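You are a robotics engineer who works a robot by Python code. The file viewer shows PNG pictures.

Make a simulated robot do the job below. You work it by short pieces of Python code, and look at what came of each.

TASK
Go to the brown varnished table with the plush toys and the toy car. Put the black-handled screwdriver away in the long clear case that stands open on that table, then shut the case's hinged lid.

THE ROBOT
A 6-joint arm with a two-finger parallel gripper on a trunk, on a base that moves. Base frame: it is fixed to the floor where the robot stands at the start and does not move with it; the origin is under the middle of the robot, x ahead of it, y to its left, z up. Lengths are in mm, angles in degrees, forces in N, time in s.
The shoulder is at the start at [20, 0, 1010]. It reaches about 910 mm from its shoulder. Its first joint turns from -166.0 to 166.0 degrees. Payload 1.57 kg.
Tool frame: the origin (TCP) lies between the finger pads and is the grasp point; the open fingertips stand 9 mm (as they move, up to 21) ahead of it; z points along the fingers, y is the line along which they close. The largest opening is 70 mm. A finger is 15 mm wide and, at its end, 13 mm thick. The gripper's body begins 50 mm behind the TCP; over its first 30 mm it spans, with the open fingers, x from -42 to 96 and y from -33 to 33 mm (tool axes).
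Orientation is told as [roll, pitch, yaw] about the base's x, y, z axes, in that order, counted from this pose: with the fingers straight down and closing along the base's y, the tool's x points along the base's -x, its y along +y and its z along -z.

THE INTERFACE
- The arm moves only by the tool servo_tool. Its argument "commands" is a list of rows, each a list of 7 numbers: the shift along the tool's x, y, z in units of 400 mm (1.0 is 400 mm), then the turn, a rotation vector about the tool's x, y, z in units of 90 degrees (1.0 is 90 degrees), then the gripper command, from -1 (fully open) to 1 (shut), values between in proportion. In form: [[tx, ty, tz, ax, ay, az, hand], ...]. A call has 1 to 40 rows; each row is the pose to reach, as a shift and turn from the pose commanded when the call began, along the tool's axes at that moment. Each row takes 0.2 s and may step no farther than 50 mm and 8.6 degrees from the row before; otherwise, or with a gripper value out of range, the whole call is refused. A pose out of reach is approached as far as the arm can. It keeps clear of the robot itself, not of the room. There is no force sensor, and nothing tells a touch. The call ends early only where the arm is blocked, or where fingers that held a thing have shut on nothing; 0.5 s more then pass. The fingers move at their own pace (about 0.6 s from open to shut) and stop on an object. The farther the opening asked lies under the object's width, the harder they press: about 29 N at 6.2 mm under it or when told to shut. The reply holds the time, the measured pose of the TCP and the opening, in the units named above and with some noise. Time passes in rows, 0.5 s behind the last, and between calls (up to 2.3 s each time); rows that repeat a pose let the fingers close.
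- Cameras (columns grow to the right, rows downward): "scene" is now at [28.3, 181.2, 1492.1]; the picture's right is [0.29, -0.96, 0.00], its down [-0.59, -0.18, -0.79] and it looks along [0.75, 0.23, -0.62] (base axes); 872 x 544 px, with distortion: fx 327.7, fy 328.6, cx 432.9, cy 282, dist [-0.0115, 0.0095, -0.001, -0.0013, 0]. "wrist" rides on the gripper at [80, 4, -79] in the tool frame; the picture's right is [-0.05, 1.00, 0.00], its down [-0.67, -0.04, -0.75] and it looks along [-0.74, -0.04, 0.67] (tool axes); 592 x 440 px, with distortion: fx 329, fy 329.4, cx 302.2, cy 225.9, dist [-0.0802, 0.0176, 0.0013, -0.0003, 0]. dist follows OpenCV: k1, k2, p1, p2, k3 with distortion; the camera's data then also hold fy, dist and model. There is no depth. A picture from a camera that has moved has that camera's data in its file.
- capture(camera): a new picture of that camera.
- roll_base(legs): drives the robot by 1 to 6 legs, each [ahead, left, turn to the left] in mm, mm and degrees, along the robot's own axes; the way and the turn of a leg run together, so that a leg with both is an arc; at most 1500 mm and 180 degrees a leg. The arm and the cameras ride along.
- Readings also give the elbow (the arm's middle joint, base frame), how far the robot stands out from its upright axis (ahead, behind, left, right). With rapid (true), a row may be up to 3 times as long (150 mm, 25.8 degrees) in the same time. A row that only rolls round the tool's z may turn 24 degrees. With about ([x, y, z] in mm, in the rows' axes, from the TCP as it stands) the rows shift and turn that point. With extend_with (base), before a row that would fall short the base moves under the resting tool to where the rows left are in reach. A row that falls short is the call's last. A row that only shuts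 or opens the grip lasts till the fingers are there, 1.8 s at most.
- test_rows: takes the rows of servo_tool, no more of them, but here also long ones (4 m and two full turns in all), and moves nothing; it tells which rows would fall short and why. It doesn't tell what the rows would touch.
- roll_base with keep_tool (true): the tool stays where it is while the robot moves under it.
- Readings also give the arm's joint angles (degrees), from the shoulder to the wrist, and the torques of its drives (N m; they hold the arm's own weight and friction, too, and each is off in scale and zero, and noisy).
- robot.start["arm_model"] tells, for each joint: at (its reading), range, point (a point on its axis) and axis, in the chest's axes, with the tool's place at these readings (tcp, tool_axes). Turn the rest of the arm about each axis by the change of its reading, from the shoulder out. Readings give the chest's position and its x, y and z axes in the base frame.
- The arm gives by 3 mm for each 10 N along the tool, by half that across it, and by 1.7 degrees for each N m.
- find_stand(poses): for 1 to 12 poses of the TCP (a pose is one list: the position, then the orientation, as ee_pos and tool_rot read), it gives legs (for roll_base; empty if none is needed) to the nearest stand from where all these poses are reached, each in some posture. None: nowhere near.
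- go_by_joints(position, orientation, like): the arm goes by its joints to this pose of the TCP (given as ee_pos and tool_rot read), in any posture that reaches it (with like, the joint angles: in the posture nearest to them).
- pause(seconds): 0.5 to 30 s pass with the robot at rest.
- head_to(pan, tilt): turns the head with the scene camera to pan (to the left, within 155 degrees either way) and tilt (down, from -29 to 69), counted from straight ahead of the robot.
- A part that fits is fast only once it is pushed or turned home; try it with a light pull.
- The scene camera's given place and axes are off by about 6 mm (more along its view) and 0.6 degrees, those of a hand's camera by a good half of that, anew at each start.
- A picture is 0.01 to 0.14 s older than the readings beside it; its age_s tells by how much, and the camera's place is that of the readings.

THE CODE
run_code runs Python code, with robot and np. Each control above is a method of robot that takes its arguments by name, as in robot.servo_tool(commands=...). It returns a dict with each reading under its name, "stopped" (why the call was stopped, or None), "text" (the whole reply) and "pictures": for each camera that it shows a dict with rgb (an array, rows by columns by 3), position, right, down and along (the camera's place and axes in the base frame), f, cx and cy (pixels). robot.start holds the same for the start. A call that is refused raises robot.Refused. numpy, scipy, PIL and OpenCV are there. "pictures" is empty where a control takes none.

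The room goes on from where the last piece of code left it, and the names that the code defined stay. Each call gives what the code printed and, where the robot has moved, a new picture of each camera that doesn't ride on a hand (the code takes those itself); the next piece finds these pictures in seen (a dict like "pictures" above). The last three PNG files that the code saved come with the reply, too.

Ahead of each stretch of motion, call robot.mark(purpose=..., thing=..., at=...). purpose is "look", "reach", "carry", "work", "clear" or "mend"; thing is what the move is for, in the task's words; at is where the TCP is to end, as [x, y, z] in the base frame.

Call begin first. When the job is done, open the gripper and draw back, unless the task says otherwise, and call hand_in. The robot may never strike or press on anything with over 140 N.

Request:
begin()

```text
The code runs in /workdir/runs/start0.
time_s: 0.0
ee_pos: [401.0, -20.3, 1063.1]
tool_rot: [0.0, -0.1, 0.0]
finger_gap: 69.5
joint angles: [3.1, 0.4, 0.0, 114.5, 0.0, 65.1, -3.1]
joint torques: [-0.65, -11.19, -0.46, -10.07, -0.04, 0.23, 0.04]
elbow: [61.0, -1.8, 1372.0]
robot x, y, heading: [1.4, -1.6, -0.1]
stands out: [445.0, 325.0, 293.0, 285.0]
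chest position: [1.6, 0.5, 1009.6]
chest axes: [[1.0, 0.0, -0.0008], [0.0, 1.0, -0.0007], [0.0008, 0.0007, 1.0]]
head pan, tilt: [16.9, 37.9]
at 0 s; pictures: scene
```

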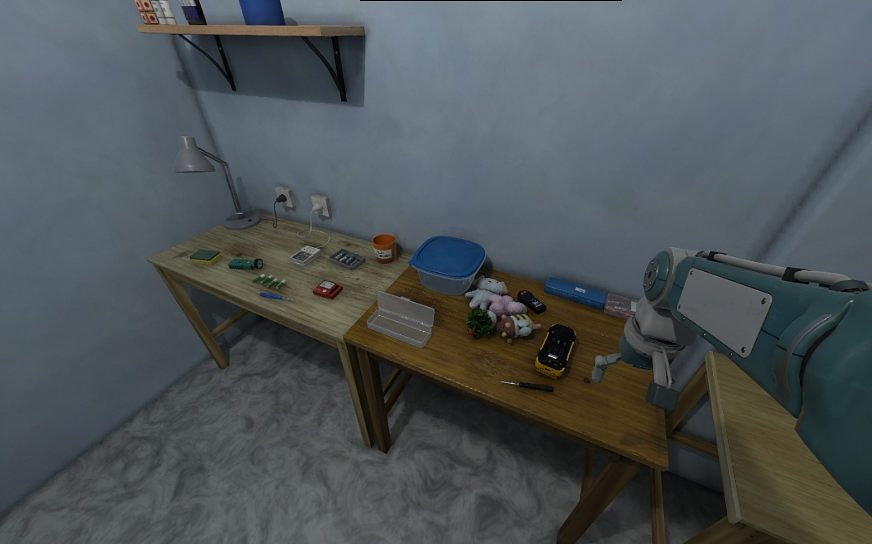

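```python
import cv2, json
from PIL import Image
s=robot.start
print({k:v for k,v in s.items() if k not in('pictures',)})
p=s['pictures']['scene']
print({k:v for k,v in p.items() if k!='rgb'})
def crop(p,x0,y0,x1,y1,sc,name):
    im=Image.fromarray(np.asarray(p['rgb']).astype('uint8')).crop((x0,y0,x1,y1))
    im=im.resize((int((x1-x0)*sc),int((y1-y0)*sc)),Image.BICUBIC); im.save(name)
crop(p,330,230,680,480,4,'a.png')
crop(p,355,280,455,360,10,'b.png')
w=robot.capture(camera='wrist')
print(w['text'])
Image.fromarray(w['pictures']['wrist']['rgb']).save('c.png')
```

```text
{'stopped': None, 'text': 'time_s: 0.0\nee_pos: [401.0, -20.3, 1063.1]\ntool_rot: [0.0, -0.1, 0.0]\nfinger_gap: 69.5\njoint angles: [3.1, 0.4, 0.0, 114.5, 0.0, 65.1, -3.1]\njoint torques: [-0.65, -11.19, -0.46, -10.07, -0.04, 0.23, 0.04]\nelbow: [61.0, -1.8, 1372.0]\nrobot x, y, heading: [1.4, -1.6, -0.1]\nstands out: [445.0, 325.0, 293.0, 285.0]\nchest position: [1.6, 0.5, 1009.6]\nchest axes: [[1.0, 0.0, -0.0008], [0.0, 1.0, -0.0007], [0.0008, 0.0007, 1.0]]\nhead pan, tilt: [16.9, 37.9]', 'time_s': 0.0, 'ee_pos': [401.0, -20.3, 1063.1], 'tool_rot': [0.0, -0.1, 0.0], 'finger_gap': 69.5, 'joint angles': [3.1, 0.4, 0.0, 114.5, 0.0, 65.1, -3.1], 'joint torques': [-0.65, -11.19, -0.46, -10.07, -0.04, 0.23, 0.04], 'elbow': [61.0, -1.8, 1372.0], 'robot x, y, heading': [1.4, -1.6, -0.1], 'stands out': [445.0, 325.0, 293.0, 285.0], 'chest position': [1.6, 0.5, 1009.6], 'chest axes': [[1.0, 0.0, -0.0008], [0.0, 1.0, -0.0007], [0.0008, 0.0007, 1.0]], 'head pan, tilt': [16.9, 37.9], 'arm_model': {'at': [3.15, 0.38, 0.0, 114.47, 0.0, 65.09, -3.1], 'range': [[-164.0, 164.0], [-84.0, 118.0], [0.0, 0.0], [2.0, 147.0], [-164.0, 164.0], [-115.0, 115.0], [-172.0, 172.0]], 'point': [[19.3, -0.6, -166.4], [19.2, -0.7, 1.1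], [19.8, -0.8, 109.8], [59.2, -3.1, 363.1], [178.9, -9.7, 349.5], [399.5, -21.7, 247.4], [399.6, -21.7, 177.4]], 'axis': [[0.0008, 0.0007, -1.0], [0.0549, 0.9985, 0.0007], [0.0, 0.0, 0.0], [0.0549, 0.9985, 0.0007], [0.9064, -0.0495, -0.4196], [0.0548, 0.9985, 0.0007], [0.0019, 0.0006, -1.0]], 'slides': [False, False, False, False, False, False, False], 'tcp': [399.8, -21.6, 56.3], 'tool_axes': [[-1.0, 0.0008, -0.0019], [0.0008, 1.0, 0.0006], [0.0019, 0.0006, -1.0]]}}
{'position': array([  28.3,  181.2, 1492.1]), 'right': array([ 2.909e-01, -9.568e-01,  4.000e-04]), 'down': array([-0.5886, -0.1793, -0.7883]), 'along': array([ 0.7543,  0.2291, -0.6153]), 'f': 327.7, 'cx': 432.9, 'cy': 282.0, 'fy': 328.6, 'dist': array([-0.0115,  0.0095, -0.001 , -0.0013,  0.    ]), 'model': 'radial', 'age_s': 0.036}
taken
at 0 s; pictures: a.png, b.png, c.png
```

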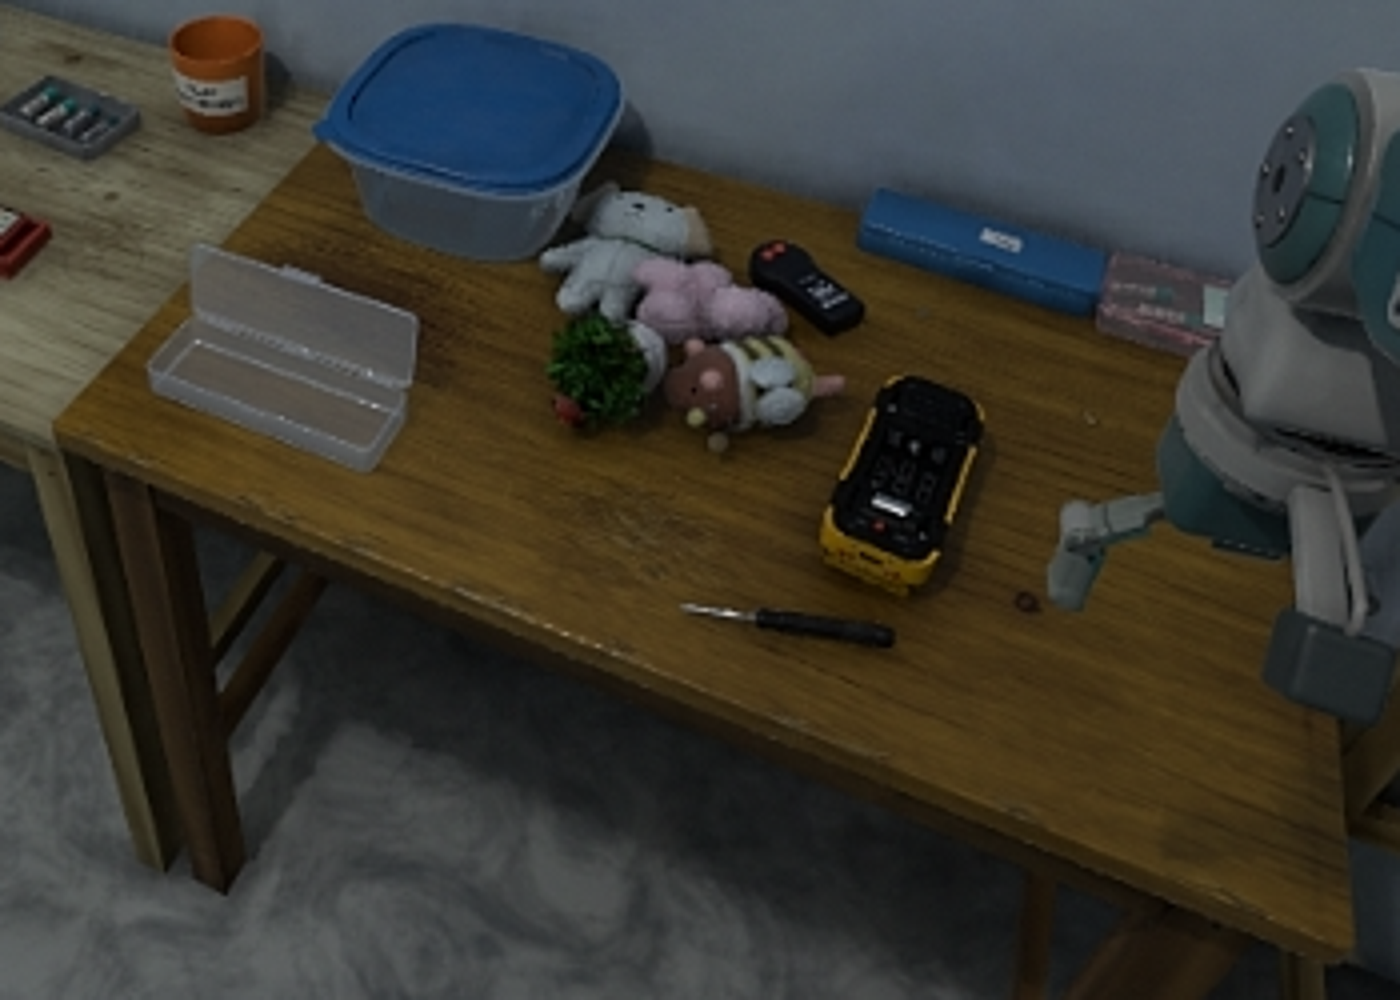

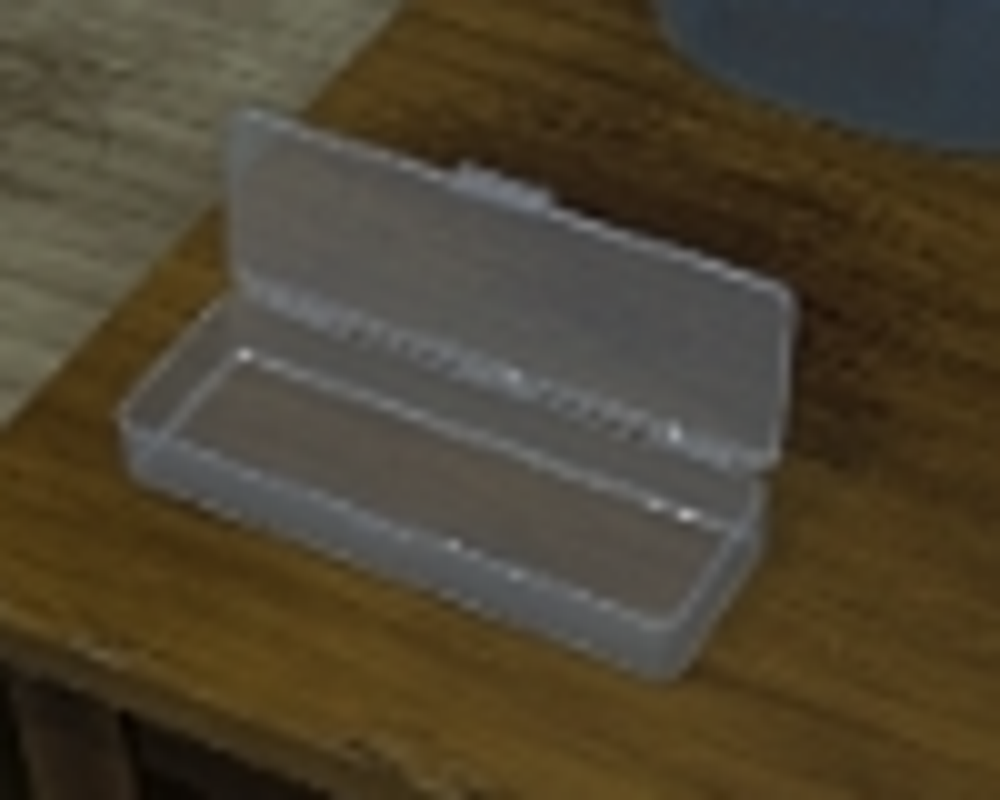

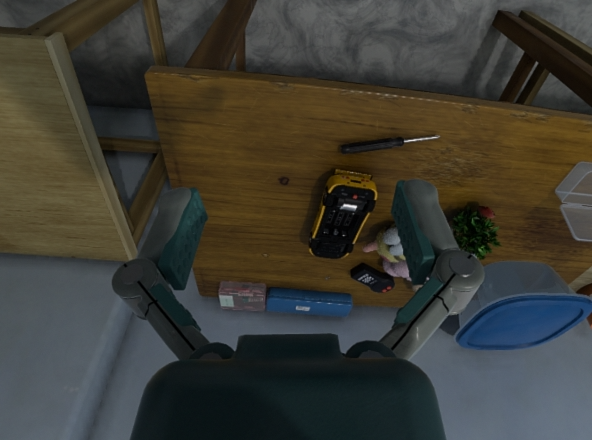

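```python
S0=robot.start['pictures']['scene']; W0=w['pictures']['wrist']
print({k:v for k,v in W0.items() if k!='rgb'})
def K(p): return np.array([[p['f'],0,p['cx']],[0,p.get('fy',p['f']),p['cy']],[0,0,1.]])
def Rc(p): return np.array([p['right'],p['down'],p['along']]).T
def ray(p,uv):
    n=cv2.undistortPointsIter(np.array([[uv]],float),K(p),np.array(p['dist'],float),None,None,(3,100,1e-9))[0,0]
    d=Rc(p)@np.array([n[0],n[1],1.]); return np.array(p['position'],float),d/np.linalg.norm(d)
def onz(p,uv,z):
    o,d=ray(p,uv); return o+d*(z-o[2])/d[2]
def proj(p,X):
    X=np.atleast_2d(np.array(X,float)); c=(X-p['position'])@Rc(p)
    return cv2.projectPoints(c,np.zeros(3),np.zeros(3),K(p),np.array(p['dist'],float))[0][:,0]
def tri(obs):
    A=np.zeros((3,3));b=np.zeros(3);rs=[]
    for p,uv in obs:
        o,d=ray(p,uv);M=np.eye(3)-np.outer(d,d);A+=M;b+=M@o;rs.append((o,M))
    X=np.linalg.solve(A,b); return X.round(1),[round(float(np.linalg.norm(M@(X-o))),1) for o,M in rs]
from PIL import ImageDraw
def crop(p,x0,y0,x1,y1,sc,name,gain=1.,pts=None,lines=None,step=10):
    a=np.clip(np.asarray(p['rgb']).astype(float)*gain,0,255).astype('uint8')
    im=Image.fromarray(a).crop((x0,y0,x1,y1)).resize((int((x1-x0)*sc),int((y1-y0)*sc)),Image.BICUBIC)
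    d=ImageDraw.Draw(im)
    f=lambda u,v:((u+.5-x0)*sc,(v+.5-y0)*sc)
    for u in range(-(-x0//step)*step,x1,step):
        X,_=f(u,0); d.line([X,0,X,8],fill='yellow'); d.text((X+2,8),str(u),fill='yellow')
    for v in range(-(-y0//step)*step,y1,step):
        _,Y=f(0,v); d.line([0,Y,8,Y],fill='yellow'); d.text((10,Y-5),str(v),fill='yellow')
    if pts is not None:
        for u,v in pts:
            X,Y=f(u,v); d.ellipse([X-3,Y-3,X+3,Y+3],outline='red')
    if lines is not None:
        for L in lines: d.line([f(*q) for q in L],fill='red')
    im.save(name)
crop(S0,490,365,570,405,12,'a.png',1.6)
crop(W0,330,120,450,170,9,'b.png',1.6)
crop(W0,520,140,592,260,8,'c.png',1.6)
```

```text
{'position': array([ 319.9,  -15.2, 1143. ]), 'right': array([ 5.450e-02,  9.985e-01, -4.000e-04]), 'down': array([ 0.6661, -0.036 ,  0.745 ]), 'along': array([ 0.7439, -0.0408, -0.667 ]), 'f': 329.0, 'cx': 302.2, 'cy': 225.9, 'fy': 329.4, 'dist': array([-0.0802,  0.0176,  0.0013, -0.0003,  0.    ]), 'model': 'radial', 'age_s': 0.056}
at 0 s; pictures: a.png, b.png, c.png
```

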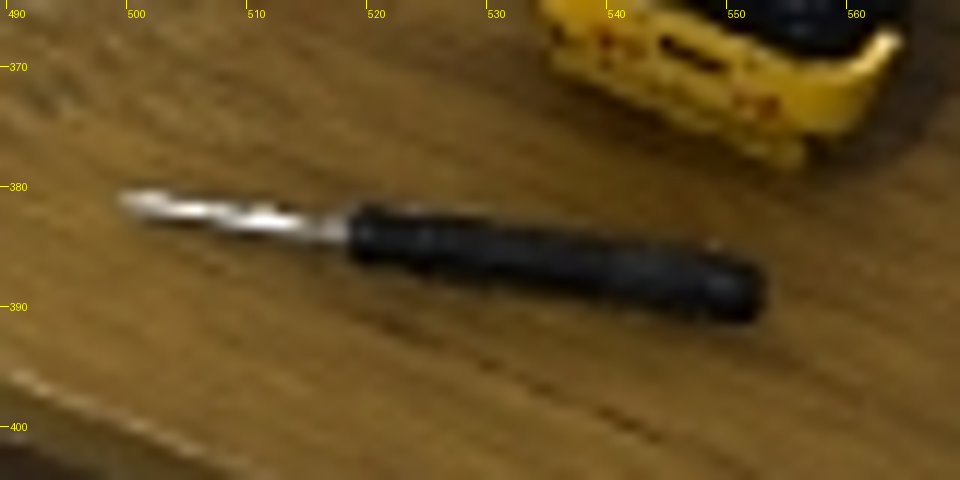

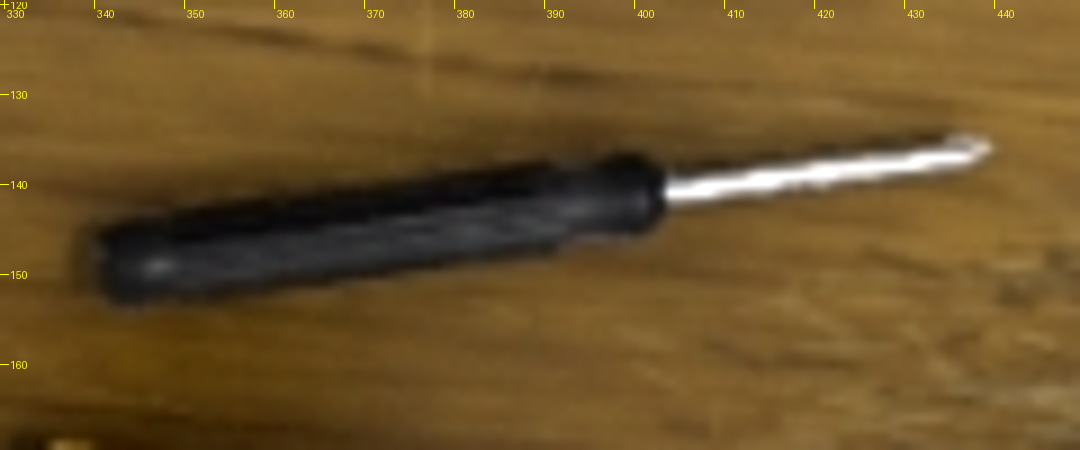

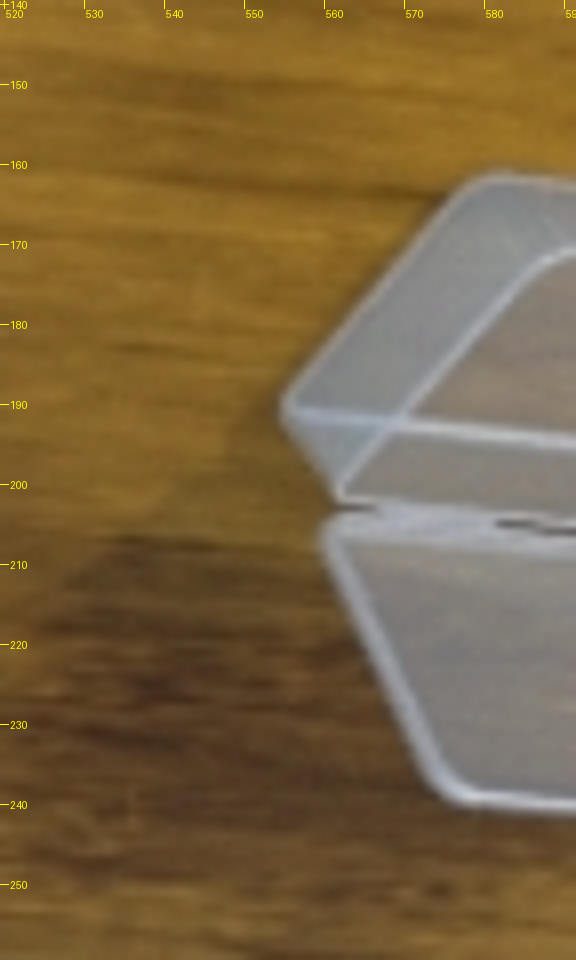

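```python
print('tip',tri([(S0,(499.3,381.1)),(W0,(439.7,135.7))]))
print('neck',tri([(S0,(518.5,383.7)),(W0,(403.5,140.7))]))
print('butt',tri([(S0,(553.2,388.7)),(W0,(340,149.3))]))
print('knot',tri([(S0,(586.3,380)),(W0,(284,181))]))
print('corner',tri([(S0,(667.5,467)),(W0,(145,72))]))
print('case fr bottom',tri([(S0,(422,347.5)),(W0,(578.5,161.8))]))
print('case fr top',tri([(S0,(421.5,342)),(W0,(587,171.8))]))
print('case br top',tri([(S0,(430.8,328)),(W0,(561.5,201))]))
print('case br bot',tri([(S0,(430.5,334)),(W0,(555,190.3))]))
print('lid r top',tri([(S0,(433.8,308.8)),(W0,(574.8,238.2))]))
```

```text
tip (array([583.1, 164. , 746.3]), [0.2, 0.2])
neck (array([590. , 114. , 745.9]), [0.3, 0.3])
butt (array([603.5,  24.5, 742.1]), [0.4, 0.4])
knot (array([665.1, -63.7, 734. ]), [0.4, 0.4])
corner (array([ 473.5, -216.8,  741.8]), [0.4, 0.4])
case fr bottom (array([636.5, 399.3, 744.1]), [0.8, 0.8])
case fr top (array([638.1, 400.8, 766.4]), [1.0, 1.0])
case br top (array([697.9, 390.9, 768.1]), [0.9, 0.9])
case br bot (array([695.7, 391.2, 744.1]), [1.1, 1.1])
lid r top (array([714.5, 386.5, 833.5]), [0.7, 0.7])
at 0 s; pictures: none, as the robot has not moved
```

```python
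for n,uv,z in [('fl top',(366.5,321.2),766),('fl bot',(368,326.5),742),('bl top',(378.5,309),766),('fr top',(421.5,342),766),('br top',(430.8,328),766),('lid l top',(378.5,291),833),('lid r top',(433.8,308.8),833),('tab l',(401,296),838),('tab r',(409.5,299),838),
 ('table fl',(343.5,337),740),('table fr',(667.5,467),740),('table bl',(414,258),740),('t3 a',(711,351),740),('t3 b',(729,518),740),('t3 c',(800,544),740),('leg l',(385,452),0),('leg l2',(370,446),0),('leg r',(562,535),0),('tub',(450,294),740),('tub l',(409,262),860),('plant',(467,322),790)]:
    print(n,onz(S0,uv,z).round(1))
print(robot.find_stand(poses=[[596,70,748,0,0,9],[680,480,750,0,0,-8],[760,480,820,0,0,-8],[640,480,780,0,0,-8]]))
```

```text
fl top [668.  592.2 766. ]
fl bot [669.  590.7 742. ]
bl top [730.3 579.6 766. ]
fr top [637.  400.7 766. ]
br top [698.6 391.4 766. ]
lid l top [742.1 577.5 833. ]
lid r top [714.  386.6 833. ]
tab l [734.8 498.3 838. ]
tab r [729.2 468.4 838. ]
table fl [608.1 644.1 740. ]
table fr [ 474.6 -217.3  740. ]
table bl [1080.7  582.2  740. ]
t3 a [ 872.8 -421.4  740. ]
t3 b [ 405.7 -307.1  740. ]
t3 c [ 399.1 -412.8  740. ]
leg l [619.6 583.    0. ]
leg l2 [624.4 658.5   0. ]
leg r [ 531.5 -171.7   -0. ]
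tub [901.7 382.8 740. ]
tub l [884.9 526.3 860. ]
plant [731.9 287.4 790. ]
{'stopped': None, 'text': 'legs: [[225.0, 225.0, 0.0]]', 'legs': [[225.0, 225.0, 0.0]], 'pictures': {}}
at 0 s; pictures: scene
```

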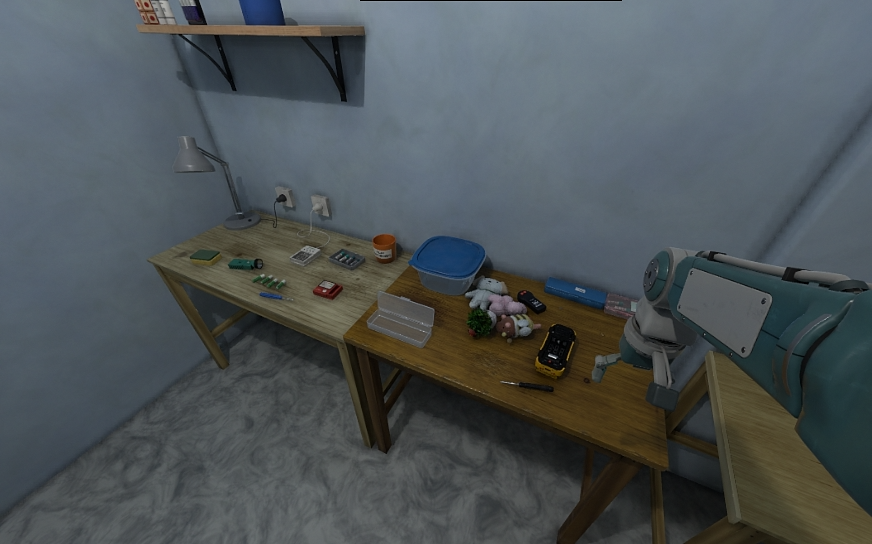

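```python
robot.mark(purpose='look',thing='floor on the way to the brown varnished table',at=[401,-20,1063])
r=robot.head_to(pan=0,tilt=60)
print(r['text'])
```

```text
time_s: 1.3
ee_pos: [401.1, -20.4, 1063.2]
tool_rot: [-0.1, -0.1, 0.0]
finger_gap: 69.5
joint angles: [3.1, 0.4, 0.0, 114.4, 0.0, 65.2, -3.1]
joint torques: [-0.74, -11.19, -0.43, -10.04, -0.06, 0.23, 0.04]
elbow: [61.6, 1.1, 1369.1]
robot x, y, heading: [1.4, -1.6, -0.1]
stands out: [445.0, 325.0, 285.0, 285.0]
chest position: [1.7, 0.5, 1009.6]
chest axes: [[1.0, 0.0, -0.0008], [0.0, 1.0, -0.0007], [0.0008, 0.0007, 1.0]]
head pan, tilt: [0.1, 60.0]
at 1 s; pictures: scene
```

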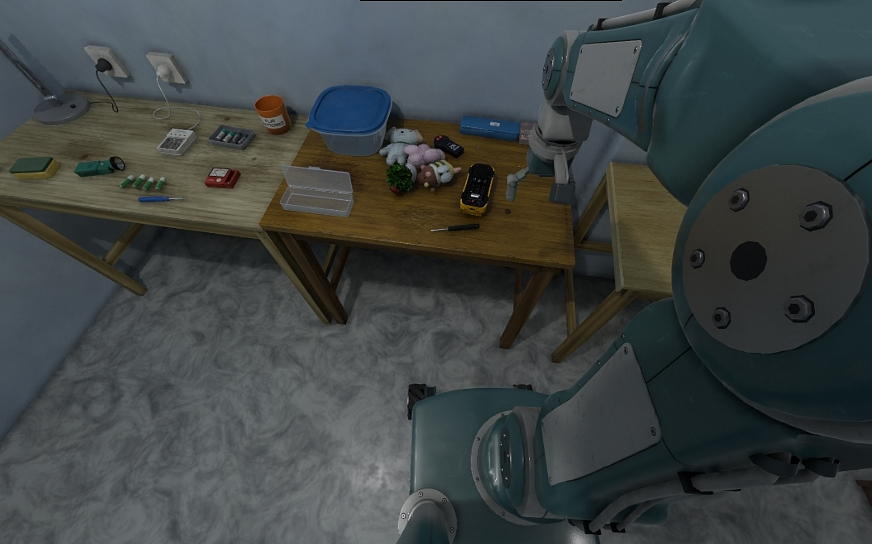

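```python
S1=seen['scene']
print({k:v for k,v in S1.items() if k!='rgb'})
print('wheel',onz(S1,(415,385),60),'leg',onz(S1,(345,323),0),onz(S1,(503,347),0),onz(S1,(555,362),0))
from scipy.spatial.transform import Rotation as Rot, Slerp
from scipy.optimize import least_squares
AM=robot.start['arm_model']
R0=np.diag([-1.,1,-1])
def Rof(rpy): return Rot.from_euler('xyz',rpy,degrees=True).as_matrix()@R0
def rpyof(R): return Rot.from_matrix(R@R0.T).as_euler('xyz',degrees=True)
def fk(q):
    p=np.array(AM['tcp'],float);R=Rot.from_matrix(np.array(AM['tool_axes']).T).as_matrix()
    for i in range(6,-1,-1):
        a=np.array(AM['axis'][i],float)
        if np.linalg.norm(a)<.5: continue
        M=Rot.from_rotvec(a/np.linalg.norm(a)*np.radians(q[i]-AM['at'][i])).as_matrix();c=np.array(AM['point'][i])
        p=c+M@(p-c);R=M@R
    return p,R
def ik(p,R,q0):
    idx=[0,1,3,4,5,6]
    def f(x):
        q=np.zeros(7);q[idx]=x;pp,RR=fk(q)
        return np.r_[pp-p,200*Rot.from_matrix(RR@R.T).as_rotvec()]
    s=least_squares(f,np.array(q0)[idx]);q=np.zeros(7);q[idx]=s.x
    return q.round(1),round(float(np.linalg.norm(s.fun)),1)
for b in [(100,280),(130,300),(150,330)]:
    print(b)
    for P,o in [((596,70,762),(0,0,98)),((596,70,880),(0,0,98)),((680,470,880),(0,0,81)),((680,470,765),(0,0,81)),((770,475,870),(0,0,81)),((770,475,830),(0,0,81)),((655,495,790),(0,0,81))]:
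        print('  ',P,ik(np.array(P)-np.array([b[0],b[1],1009.6]),Rof(o),[0,30,0,80,0,70,-80]))
```

```text
{'position': array([  10.9,  154.8, 1460.8]), 'right': array([ 1.5e-03, -1.0e+00,  6.0e-04]), 'down': array([-0.8662, -0.0016, -0.4997]), 'along': array([ 4.997e-01,  2.000e-04, -8.662e-01]), 'f': 327.7, 'cx': 432.9, 'cy': 282.0, 'fy': 328.6, 'dist': array([-0.0115,  0.0095, -0.001 , -0.0013,  0.    ]), 'model': 'radial', 'age_s': 0.033}
wheel [322.49931529 229.10550566  60.        ] leg [626.01314445 576.70619456   0.        ] [ 507.77839356 -169.9234811     0.        ] [ 437.38256617 -398.55588651    0.        ]
(100, 280)
   (596, 70, 762) (array([ 2.370e+01,  4.700e+01,  0.000e+00,  9.930e+01, -1.000e-01,
        3.370e+01, -1.216e+02]), 0.0)
   (596, 70, 880) (array([ 2.370e+01,  3.410e+01,  0.000e+00,  9.930e+01, -1.000e-01,
        4.660e+01, -1.216e+02]), 0.0)
   (680, 470, 880) (array([-18.8,  43.8,   0. ,  81.4,  -0. ,  54.9, -62.2]), 0.0)
   (680, 470, 765) (array([-18.8,  54.8,   0. ,  81.6,  -0. ,  43.7, -62.2]), 0.0)
   (770, 475, 870) (array([-16.7,  60.2,   0. ,  51.5,  -0. ,  68.3, -64.3]), 0.0)
   (770, 475, 830) (array([-16.7,  63.2,   0. ,  52.4,  -0. ,  64.5, -64.3]), 0.0)
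   (655, 495, 790) (array([-21.9,  50.3,   0. ,  86. ,  -0. ,  43.8, -59.1]), 0.0)
(130, 300)
   (596, 70, 762) (array([ 2.720e+01,  4.520e+01,  0.000e+00,  1.035e+02, -1.000e-01,
        3.130e+01, -1.251e+02]), 0.0)
   (596, 70, 880) (array([ 2.720e+01,  3.180e+01,  0.000e+00,  1.034e+02, -1.000e-01,
        4.480e+01, -1.251e+02]), 0.0)
   (680, 470, 880) (array([-17.8,  38.9,   0. ,  90.5,  -0. ,  50.6, -63.2]), 0.0)
   (680, 470, 765) (array([-17.8,  50.6,   0. ,  90.6,  -0. ,  38.8, -63.1]), 0.0)
   (770, 475, 870) (array([-15.8,  53.1,   0. ,  65.3,  -0. ,  61.6, -65.2]), 0.0)
   (770, 475, 830) (array([-15.8,  56.3,   0. ,  66. ,  -0. ,  57.7, -65.2]), 0.0)
   (655, 495, 790) (array([-21.1,  46.1,   0. ,  94.8,  -0. ,  39.1, -59.8]), 0.0)
(150, 330)
   (596, 70, 762) (array([ 3.130e+01,  4.490e+01,  0.000e+00,  1.041e+02, -1.000e-01,
        3.100e+01, -1.292e+02]), 0.0)
   (596, 70, 880) (array([ 3.130e+01,  3.150e+01,  0.000e+00,  1.040e+02, -1.000e-01,
        4.450e+01, -1.292e+02]), 0.0)
   (680, 470, 880) (array([-15.4,  35.3,   0. ,  97.2,  -0. ,  47.6, -65.6]), 0.0)
   (680, 470, 765) (array([-15.4,  47.6,   0. ,  97.3,  -0. ,  35.1, -65.6]), 0.0)
   (770, 475, 870) (array([-13.6,  48.6,   0. ,  74.1,  -0. ,  57.3, -67.4]), 0.0)
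   (770, 475, 830) (array([-13.6,  52. ,   0. ,  74.7,  -0. ,  53.3, -67.3]), 0.0)
   (655, 495, 790) (array([-18.8,  43. ,   0. , 101.5,  -0. ,  35.6, -62.1]), 0.0)
at 1 s; pictures: none, as the robot has not moved
```

```python
robot.mark(purpose='reach',thing='brown varnished table',at=[531,280,1063])
r=robot.roll_base(legs=[[130,300,0]])
print(r['text'])
W2=robot.capture(camera='wrist')['pictures']['wrist']
S2=robot.capture(camera='scene')['pictures']['scene']
crop(W2,0,0,592,440,2,'a.png',1.3,step=50)
```

```text
time_s: 4.0
ee_pos: [529.4, 292.9, 1063.6]
tool_rot: [-0.1, 0.0, 0.8]
finger_gap: 69.5
joint angles: [3.1, 0.4, 0.0, 114.4, -0.1, 65.1, -3.0]
joint torques: [-0.27, -11.27, -0.38, -9.97, 0.0, 0.23, -0.01]
elbow: [188.3, 303.7, 1372.0]
robot x, y, heading: [130.9, 306.8, 0.9]
stands out: [445.0, 368.0, 320.0, 320.0]
chest position: [128.5, 308.4, 1009.7]
chest axes: [[0.9999, 0.014, -0.0008], [-0.014, 0.9999, -0.0007], [0.0008, 0.0008, 1.0]]
head pan, tilt: [0.1, 60.0]
at 4 s; pictures: scene, a.png
```

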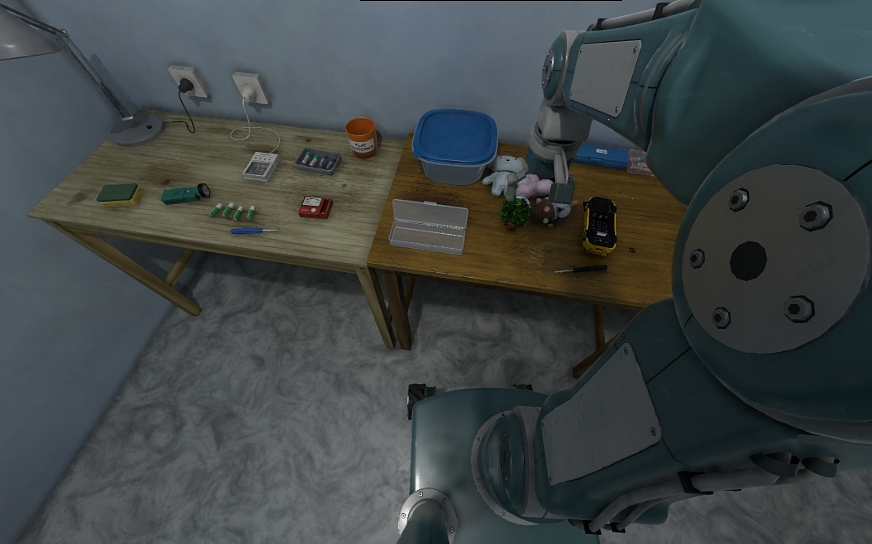

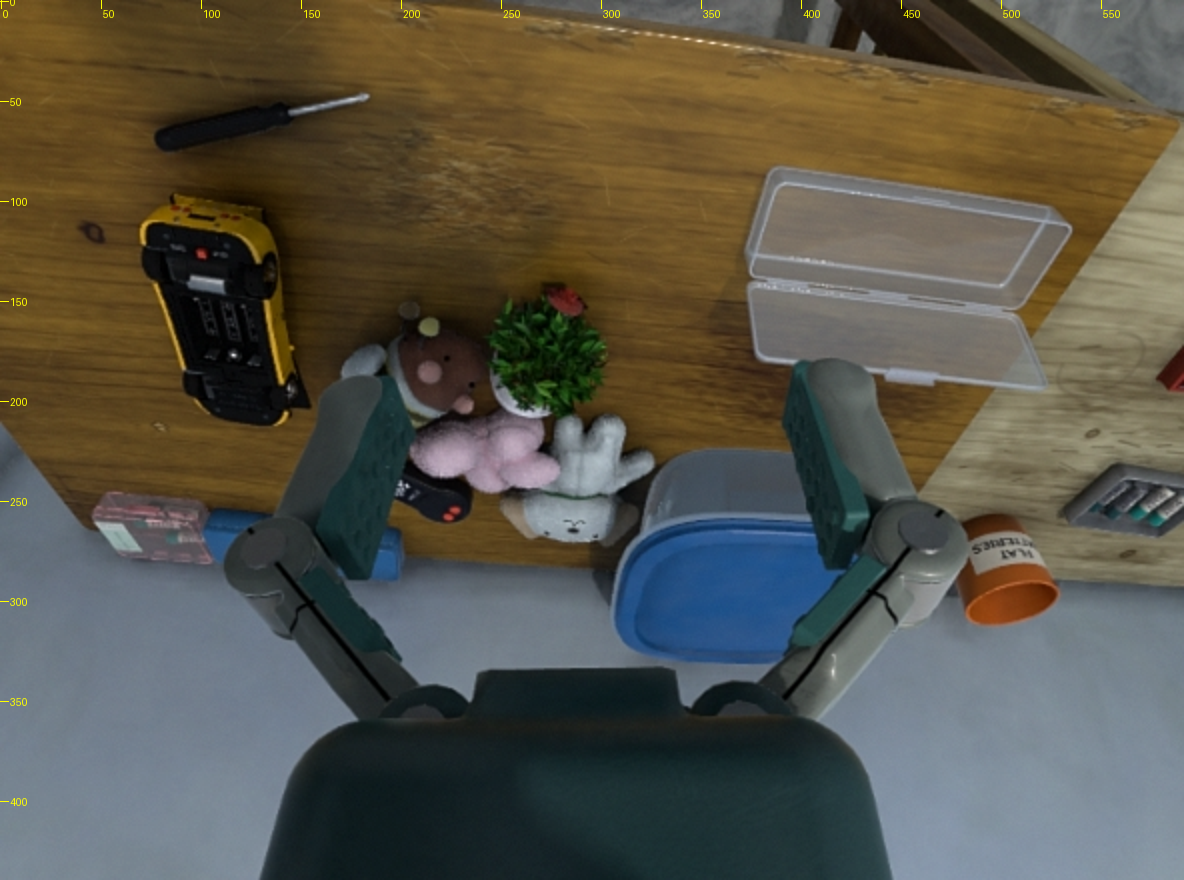

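```python
crop(W2,365,75,545,205,7,'a.png',1.5)
crop(S2,380,192,478,262,12,'b.png',1.5)
crop(W2,30,35,200,130,7,'c.png',1.6)
for p in (W2,S2): print({k:v for k,v in p.items() if k!='rgb'})
```

```text
{'position': array([ 449.2,  298.1, 1143.4]), 'right': array([ 0.0408,  0.9991, -0.0018]), 'down': array([ 0.6664, -0.0259,  0.7452]), 'along': array([ 0.7446, -0.0317, -0.6668]), 'f': 329.0, 'cx': 302.2, 'cy': 225.9, 'fy': 329.4, 'dist': array([-0.0802,  0.0176,  0.0013, -0.0003,  0.    ]), 'model': 'radial', 'age_s': 0.036}
{'position': array([ 137.4,  462.3, 1460.8]), 'right': array([ 1.540e-02, -9.999e-01,  7.000e-04]), 'down': array([-0.8661, -0.0137, -0.4996]), 'along': array([ 0.4996,  0.007 , -0.8662]), 'f': 327.7, 'cx': 432.9, 'cy': 282.0, 'fy': 328.6, 'dist': array([-0.0115,  0.0095, -0.001 , -0.0013,  0.    ]), 'model': 'radial', 'age_s': 0.049}
at 4 s; pictures: a.png, b.png, c.png
```

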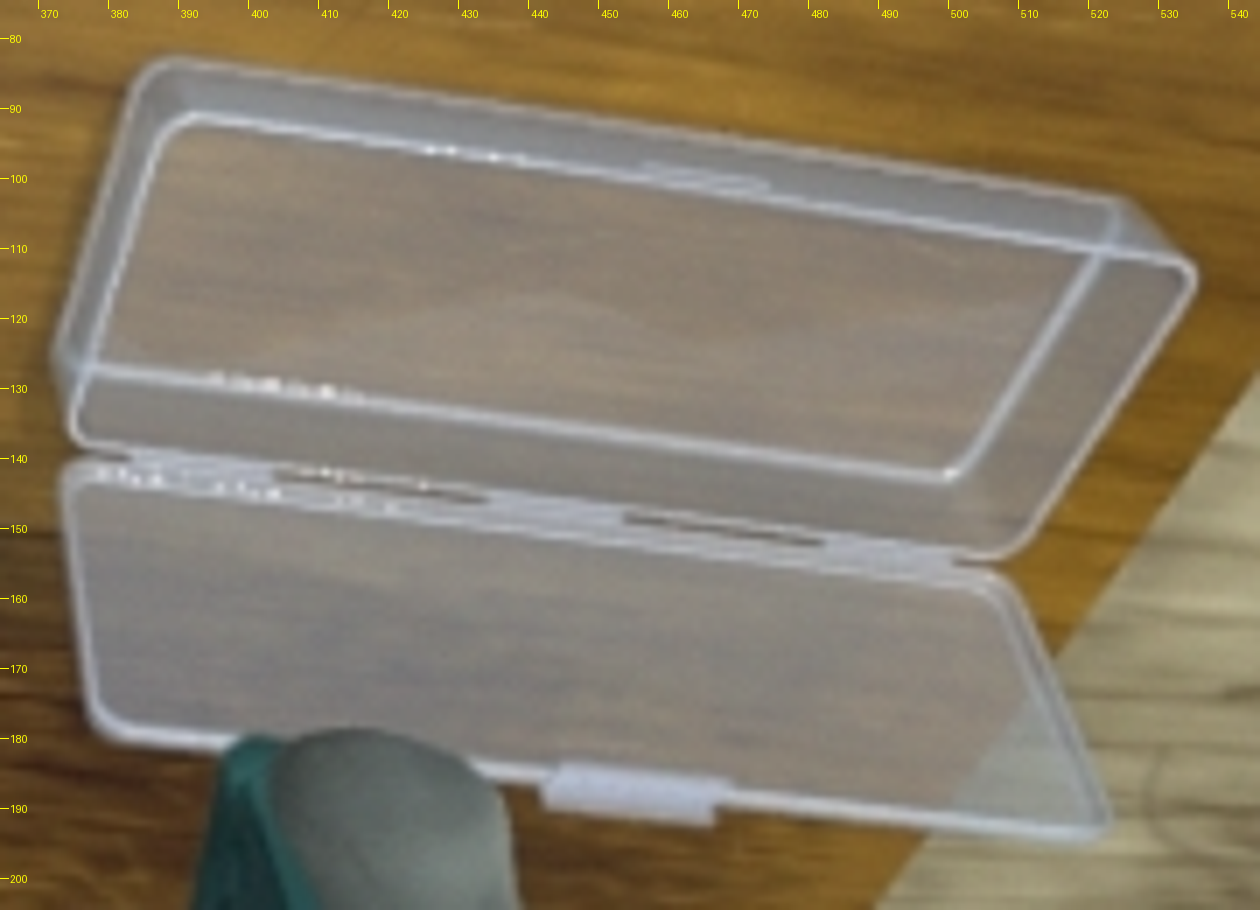

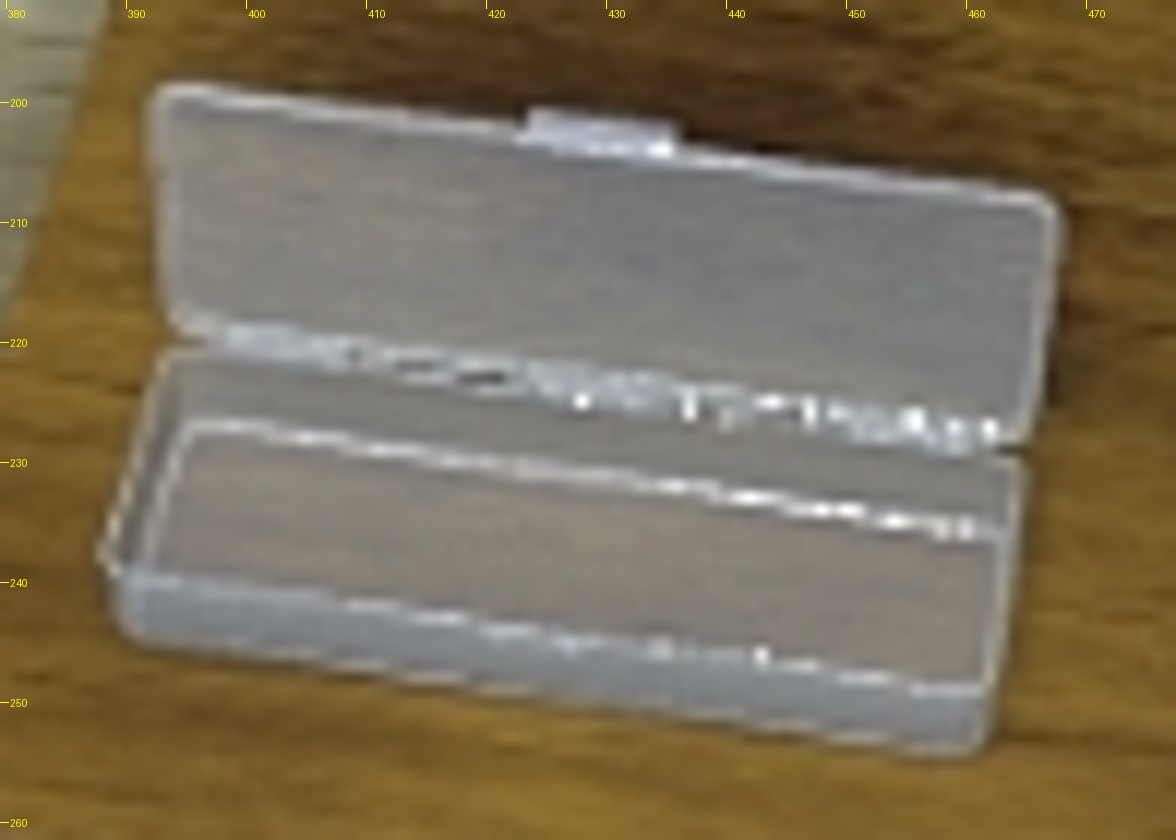

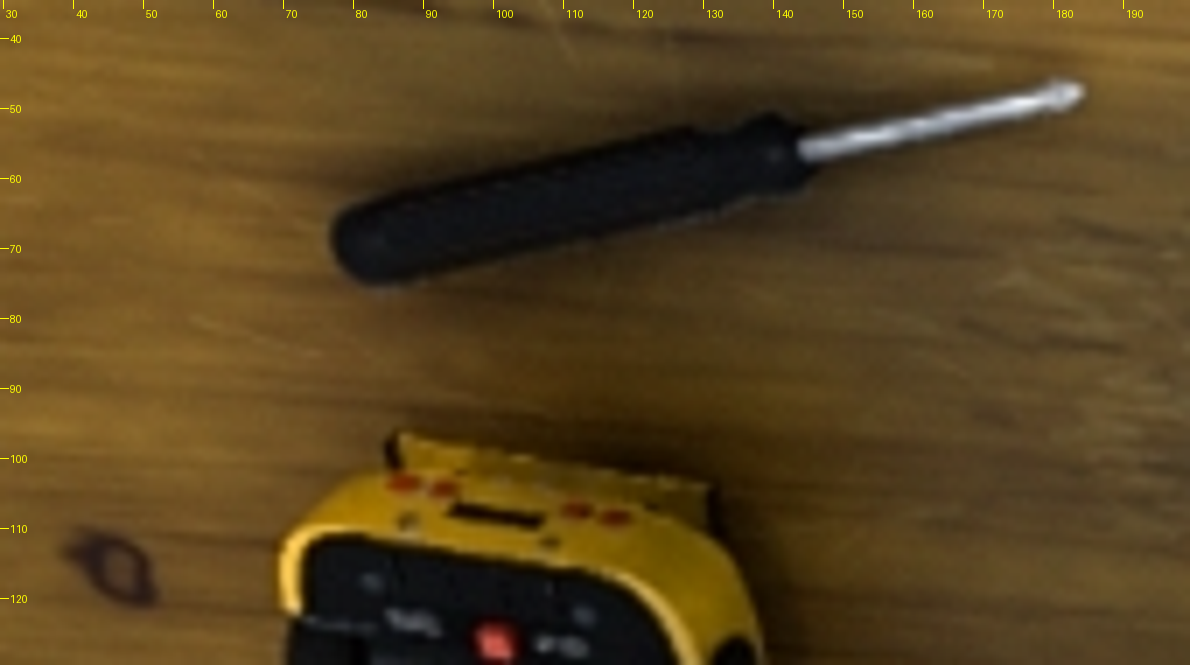

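```python
print('tip',tri([(W2,(184.5,47.3)),(W0,(439.7,135.7))]))
print('neck',tri([(W2,(144,56)),(W0,(403.5,140.7))]))
print('butt',tri([(W2,(77.5,70)),(W0,(340,149.3))]))
print('knot',tri([(W2,(46,115.5)),(W0,(284,181))]))
print('car spoiler',tri([(W2,(86,96.5)),(W0,(335,169.5))]),tri([(W2,(131,104)),(W0,(372,174.5))]))
print('case fr bottom',tri([(W2,(385.5,84.5)),(W0,(578.5,161.8))]))
print('case fr top',tri([(W2,(389.3,92.3)),(W0,(587,171.8))]))
print('case br top',tri([(W2,(375.5,137.3)),(W0,(561.5,201))]))
print('lid r top',tri([(W2,(379,178.3)),(W0,(574.8,238.2))]))
print('--')
print('case fr bottom',tri([(W2,(385.5,84.5)),(S2,(461,253.8))]))
print('case fr top',tri([(W2,(389.3,92.3)),(S2,(461.5,248.5))]))
print('case fl top',tri([(W2,(534.5,113)),(S2,(388.5,238.7))]))
print('case bl top',tri([(W2,(509,153.3)),(S2,(393.5,221.3))]))
print('case br top',tri([(W2,(375.5,137.3)),(S2,(464.3,230))]))
print('lid r top',tri([(W2,(379,178.3)),(S2,(467,208.5))]))
print('lid l top',tri([(W2,(522,193)),(S2,(392.8,199.3))]))
print('tab',tri([(W2,(442,189.5)),(S2,(435.8,202))]),tri([(W2,(466.7,192.3)),(S2,(423.5,200.7))]))
```

```text
tip (array([576.3, 159.7, 755.8]), [0.3, 0.3])
neck (array([582. , 110.4, 756.8]), [0.2, 0.2])
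butt (array([591.8,  23. , 757.2]), [0.6, 0.6])
knot (array([652. , -61.6, 748.4]), [1.2, 1.2])
car spoiler (array([625.4,  16.8, 758.3]), [1.3, 1.3]) (array([638.4,  72. , 758.9]), [0.3, 0.3])
case fr bottom (array([631.5, 391.9, 751.7]), [0.0, 0.0])
case fr top (array([631. , 391.8, 775.1]), [0.8, 0.8])
case br top (array([690.9, 382.7, 776.2]), [0.0, 0.0])
lid r top (array([707.3, 379.1, 839.5]), [0.5, 0.5])
--
case fr bottom (array([635.7, 394.2, 745.6]), [1.4, 1.4])
case fr top (array([634.7, 394.6, 769.9]), [2.0, 2.0])
case fl top (array([664.4, 586.5, 768.8]), [1.4, 1.4])
case bl top (array([726.5, 578.5, 767.4]), [0.0, 0.0])
case br top (array([698.6, 385.5, 766.7]), [1.3, 1.3])
lid r top (array([719.6, 383.1, 826.5]), [1.5, 1.5])
lid l top (array([742.9, 574.7, 833.1]), [0.7, 0.7])
tab (array([732.1, 463.4, 835.8]), [1.2, 1.2]) (array([734. , 494.9, 839. ]), [0.5, 0.5])
at 4 s; pictures: none, as the robot has not moved
```

```python
def g_of(gap): return float(np.clip(1-gap/35.,-1,1))
CUR={'p':np.array(r['ee_pos'],float),'R':Rof(r['tool_rot']),'g':-1.}
def rows_of(poses):
    out=[]
    for p,R,g in poses:
        t=CUR['R'].T@(np.array(p)-CUR['p'])/400.
        a=Rot.from_matrix(CUR['R'].T@R).as_rotvec(degrees=True)/90.
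        out.append([float(x) for x in (*t,*a,g)])
    return out
def steps(poses):
    P=[(CUR['p'],CUR['R'],CUR['g'])]+list(poses)
    return [(round(float(np.linalg.norm(np.array(b[0])-a[0])),1),round(float(np.degrees(Rot.from_matrix(a[1].T@b[1]).magnitude())),1)) for a,b in zip(P,P[1:])]
def run(poses,**k):
    rr=robot.servo_tool(commands=rows_of(poses),**k)
    if rr['stopped']:
        print('STOPPED',rr['stopped']); CUR.update(p=np.array(rr['ee_pos'],float),R=Rof(rr['tool_rot']),g=poses[-1][2])
    else: CUR.update(p=np.array(poses[-1][0],float),R=poses[-1][1],g=poses[-1][2])
    print('cmd',CUR['p'].round(1),rpyof(CUR['R']).round(1)); print(rr['text'])
    return rr
def ease(n,a=.25):
    t=np.linspace(0,1,1001);v=np.minimum(1,np.minimum(t/a,(1-t)/a));s=np.cumsum(v);s/=s[-1]
    return np.interp(np.arange(1,n+1)/n,t,s)
def line(p1,R1,g1,n,frm=None,a=.25):
    p0,Ra,g0=frm or (CUR['p'],CUR['R'],CUR['g'])
    sl=Slerp([0,1],Rot.from_matrix([Ra,R1]))
    return [(np.array(p0)+(np.array(p1)-p0)*s,sl(min(s,1)).as_matrix(),g0+(g1-g0)*min(s,1)) for s in ease(n,a)]
def snap():
    return robot.capture(camera='wrist')['pictures']['wrist'],robot.capture(camera='scene')['pictures']['scene']
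print([onz(W2,uv,749).round(1) for uv in [(184.5,47.3),(144,56),(77.5,70)]])
P=line([587,77,850],Rof([0,0,96.5]),g_of(32),15,a=.2)
P=[(p,R,g_of(32) if i>=5 else -1.) for i,(p,R,g) in enumerate(P)]
print(steps(P)); print(robot.test_rows(commands=rows_of(P))['text'])
robot.mark(purpose='reach',thing='black-handled screwdriver',at=[587,77,765])
r=run(P)
W3,S3=snap()
crop(W3,0,0,592,440,2,'a.png',1.3,step=50)
```

```text
[array([578.3, 157.4, 749. ]), array([584.5, 106.7, 749. ]), array([594.2,  17.6, 749. ])]
[(4.4, 1.3), (12.9, 4.0), (21.5, 6.7), (25.8, 8.0), (25.8, 8.0), (25.8, 8.0), (25.8, 8.0), (25.8, 8.0), (25.8, 8.0), (25.8, 8.0), (25.8, 8.0), (25.8, 8.0), (21.4, 6.6), (12.8, 4.0), (4.2, 1.3)]
every row is in reach
cmd [587.  77. 850.] [ 0.   0.  96.5]
time_s: 7.9
ee_pos: [588.1, 77.2, 850.4]
tool_rot: [0.3, -0.1, 96.5]
finger_gap: 31.5
joint angles: [28.5, 33.8, 0.0, 105.5, -0.2, 40.8, -124.1]
joint torques: [-0.84, -20.12, -0.42, -7.91, -0.05, 0.23, 0.08]
elbow: [355.9, 197.6, 1291.3]
joints allow a turn about the tool's z of: [290.0, -40.0]
robot x, y, heading: [130.9, 306.5, 0.9]
stands out: [516.0, 368.0, 319.0, 343.0]
chest position: [129.9, 306.5, 1009.1]
chest axes: [[0.9999, 0.0139, -0.0013], [-0.0139, 0.9999, 0.0003], [0.0013, -0.0002, 1.0]]
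head pan, tilt: [0.1, 60.0]
at 8 s; pictures: scene, a.png
```

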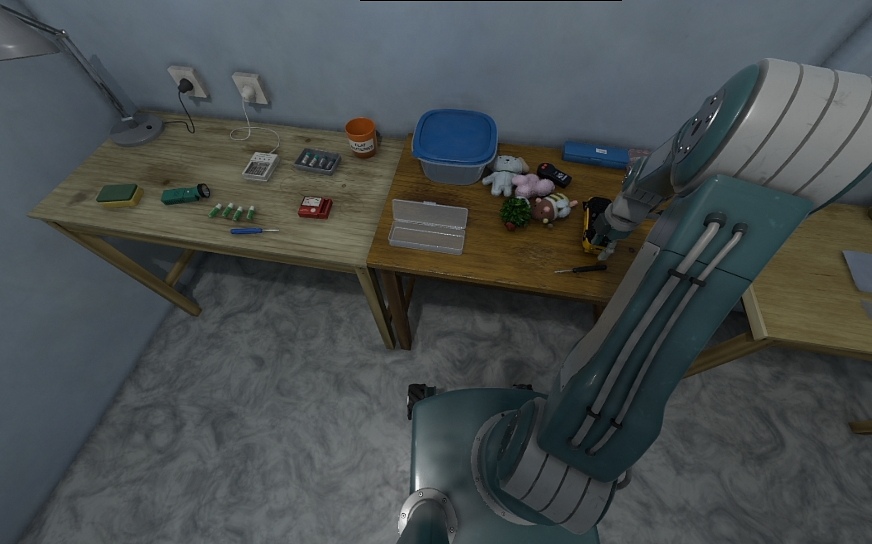

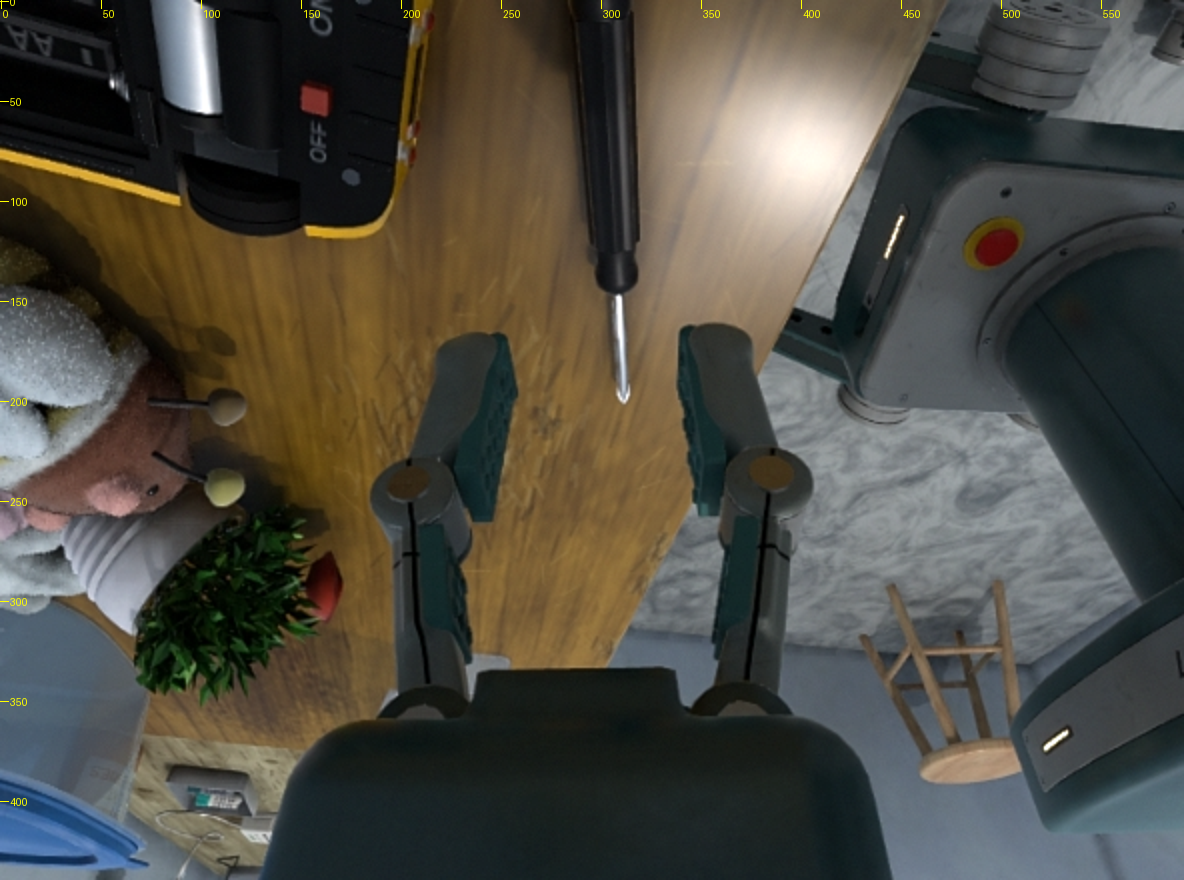

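```python
print({k:v for k,v in W3.items() if k!='rgb'})
crop(W3,260,0,360,210,5,'a.png',1.5)
def ortho(p,z,x0,x1,y0,y1,res):
    xs=np.arange(x1,x0,-res);ys=np.arange(y1,y0,-res)
    X,Y=np.meshgrid(xs,ys,indexing='ij');Q=np.c_[X.ravel(),Y.ravel(),np.full(X.size,z)]
    uv=proj(p,Q).reshape(*X.shape,2).astype('float32')
    return cv2.remap(np.asarray(p['rgb']),uv[...,0],uv[...,1],cv2.INTER_CUBIC)
o2=ortho(W2,742,500,800,-20,380,.5);o3=ortho(W3,742,500,800,-20,380,.5)
Image.fromarray(np.clip(np.vstack([o2,o3])*1.5,0,255).astype('uint8')).save('b.png')
crop(W3,170,140,420,380,4,'c.png',1.8)
```

```text
{'position': array([592. ,  -3.7, 930.3]), 'right': array([-0.9981, -0.0607,  0.0038]), 'down': array([-0.0377,  0.6662,  0.7448]), 'along': array([-0.0477,  0.7432, -0.6673]), 'f': 329.0, 'cx': 302.2, 'cy': 225.9, 'fy': 329.4, 'dist': array([-0.0802,  0.0176,  0.0013, -0.0003,  0.    ]), 'model': 'radial', 'age_s': 0.036}
at 8 s; pictures: a.png, b.png, c.png
```

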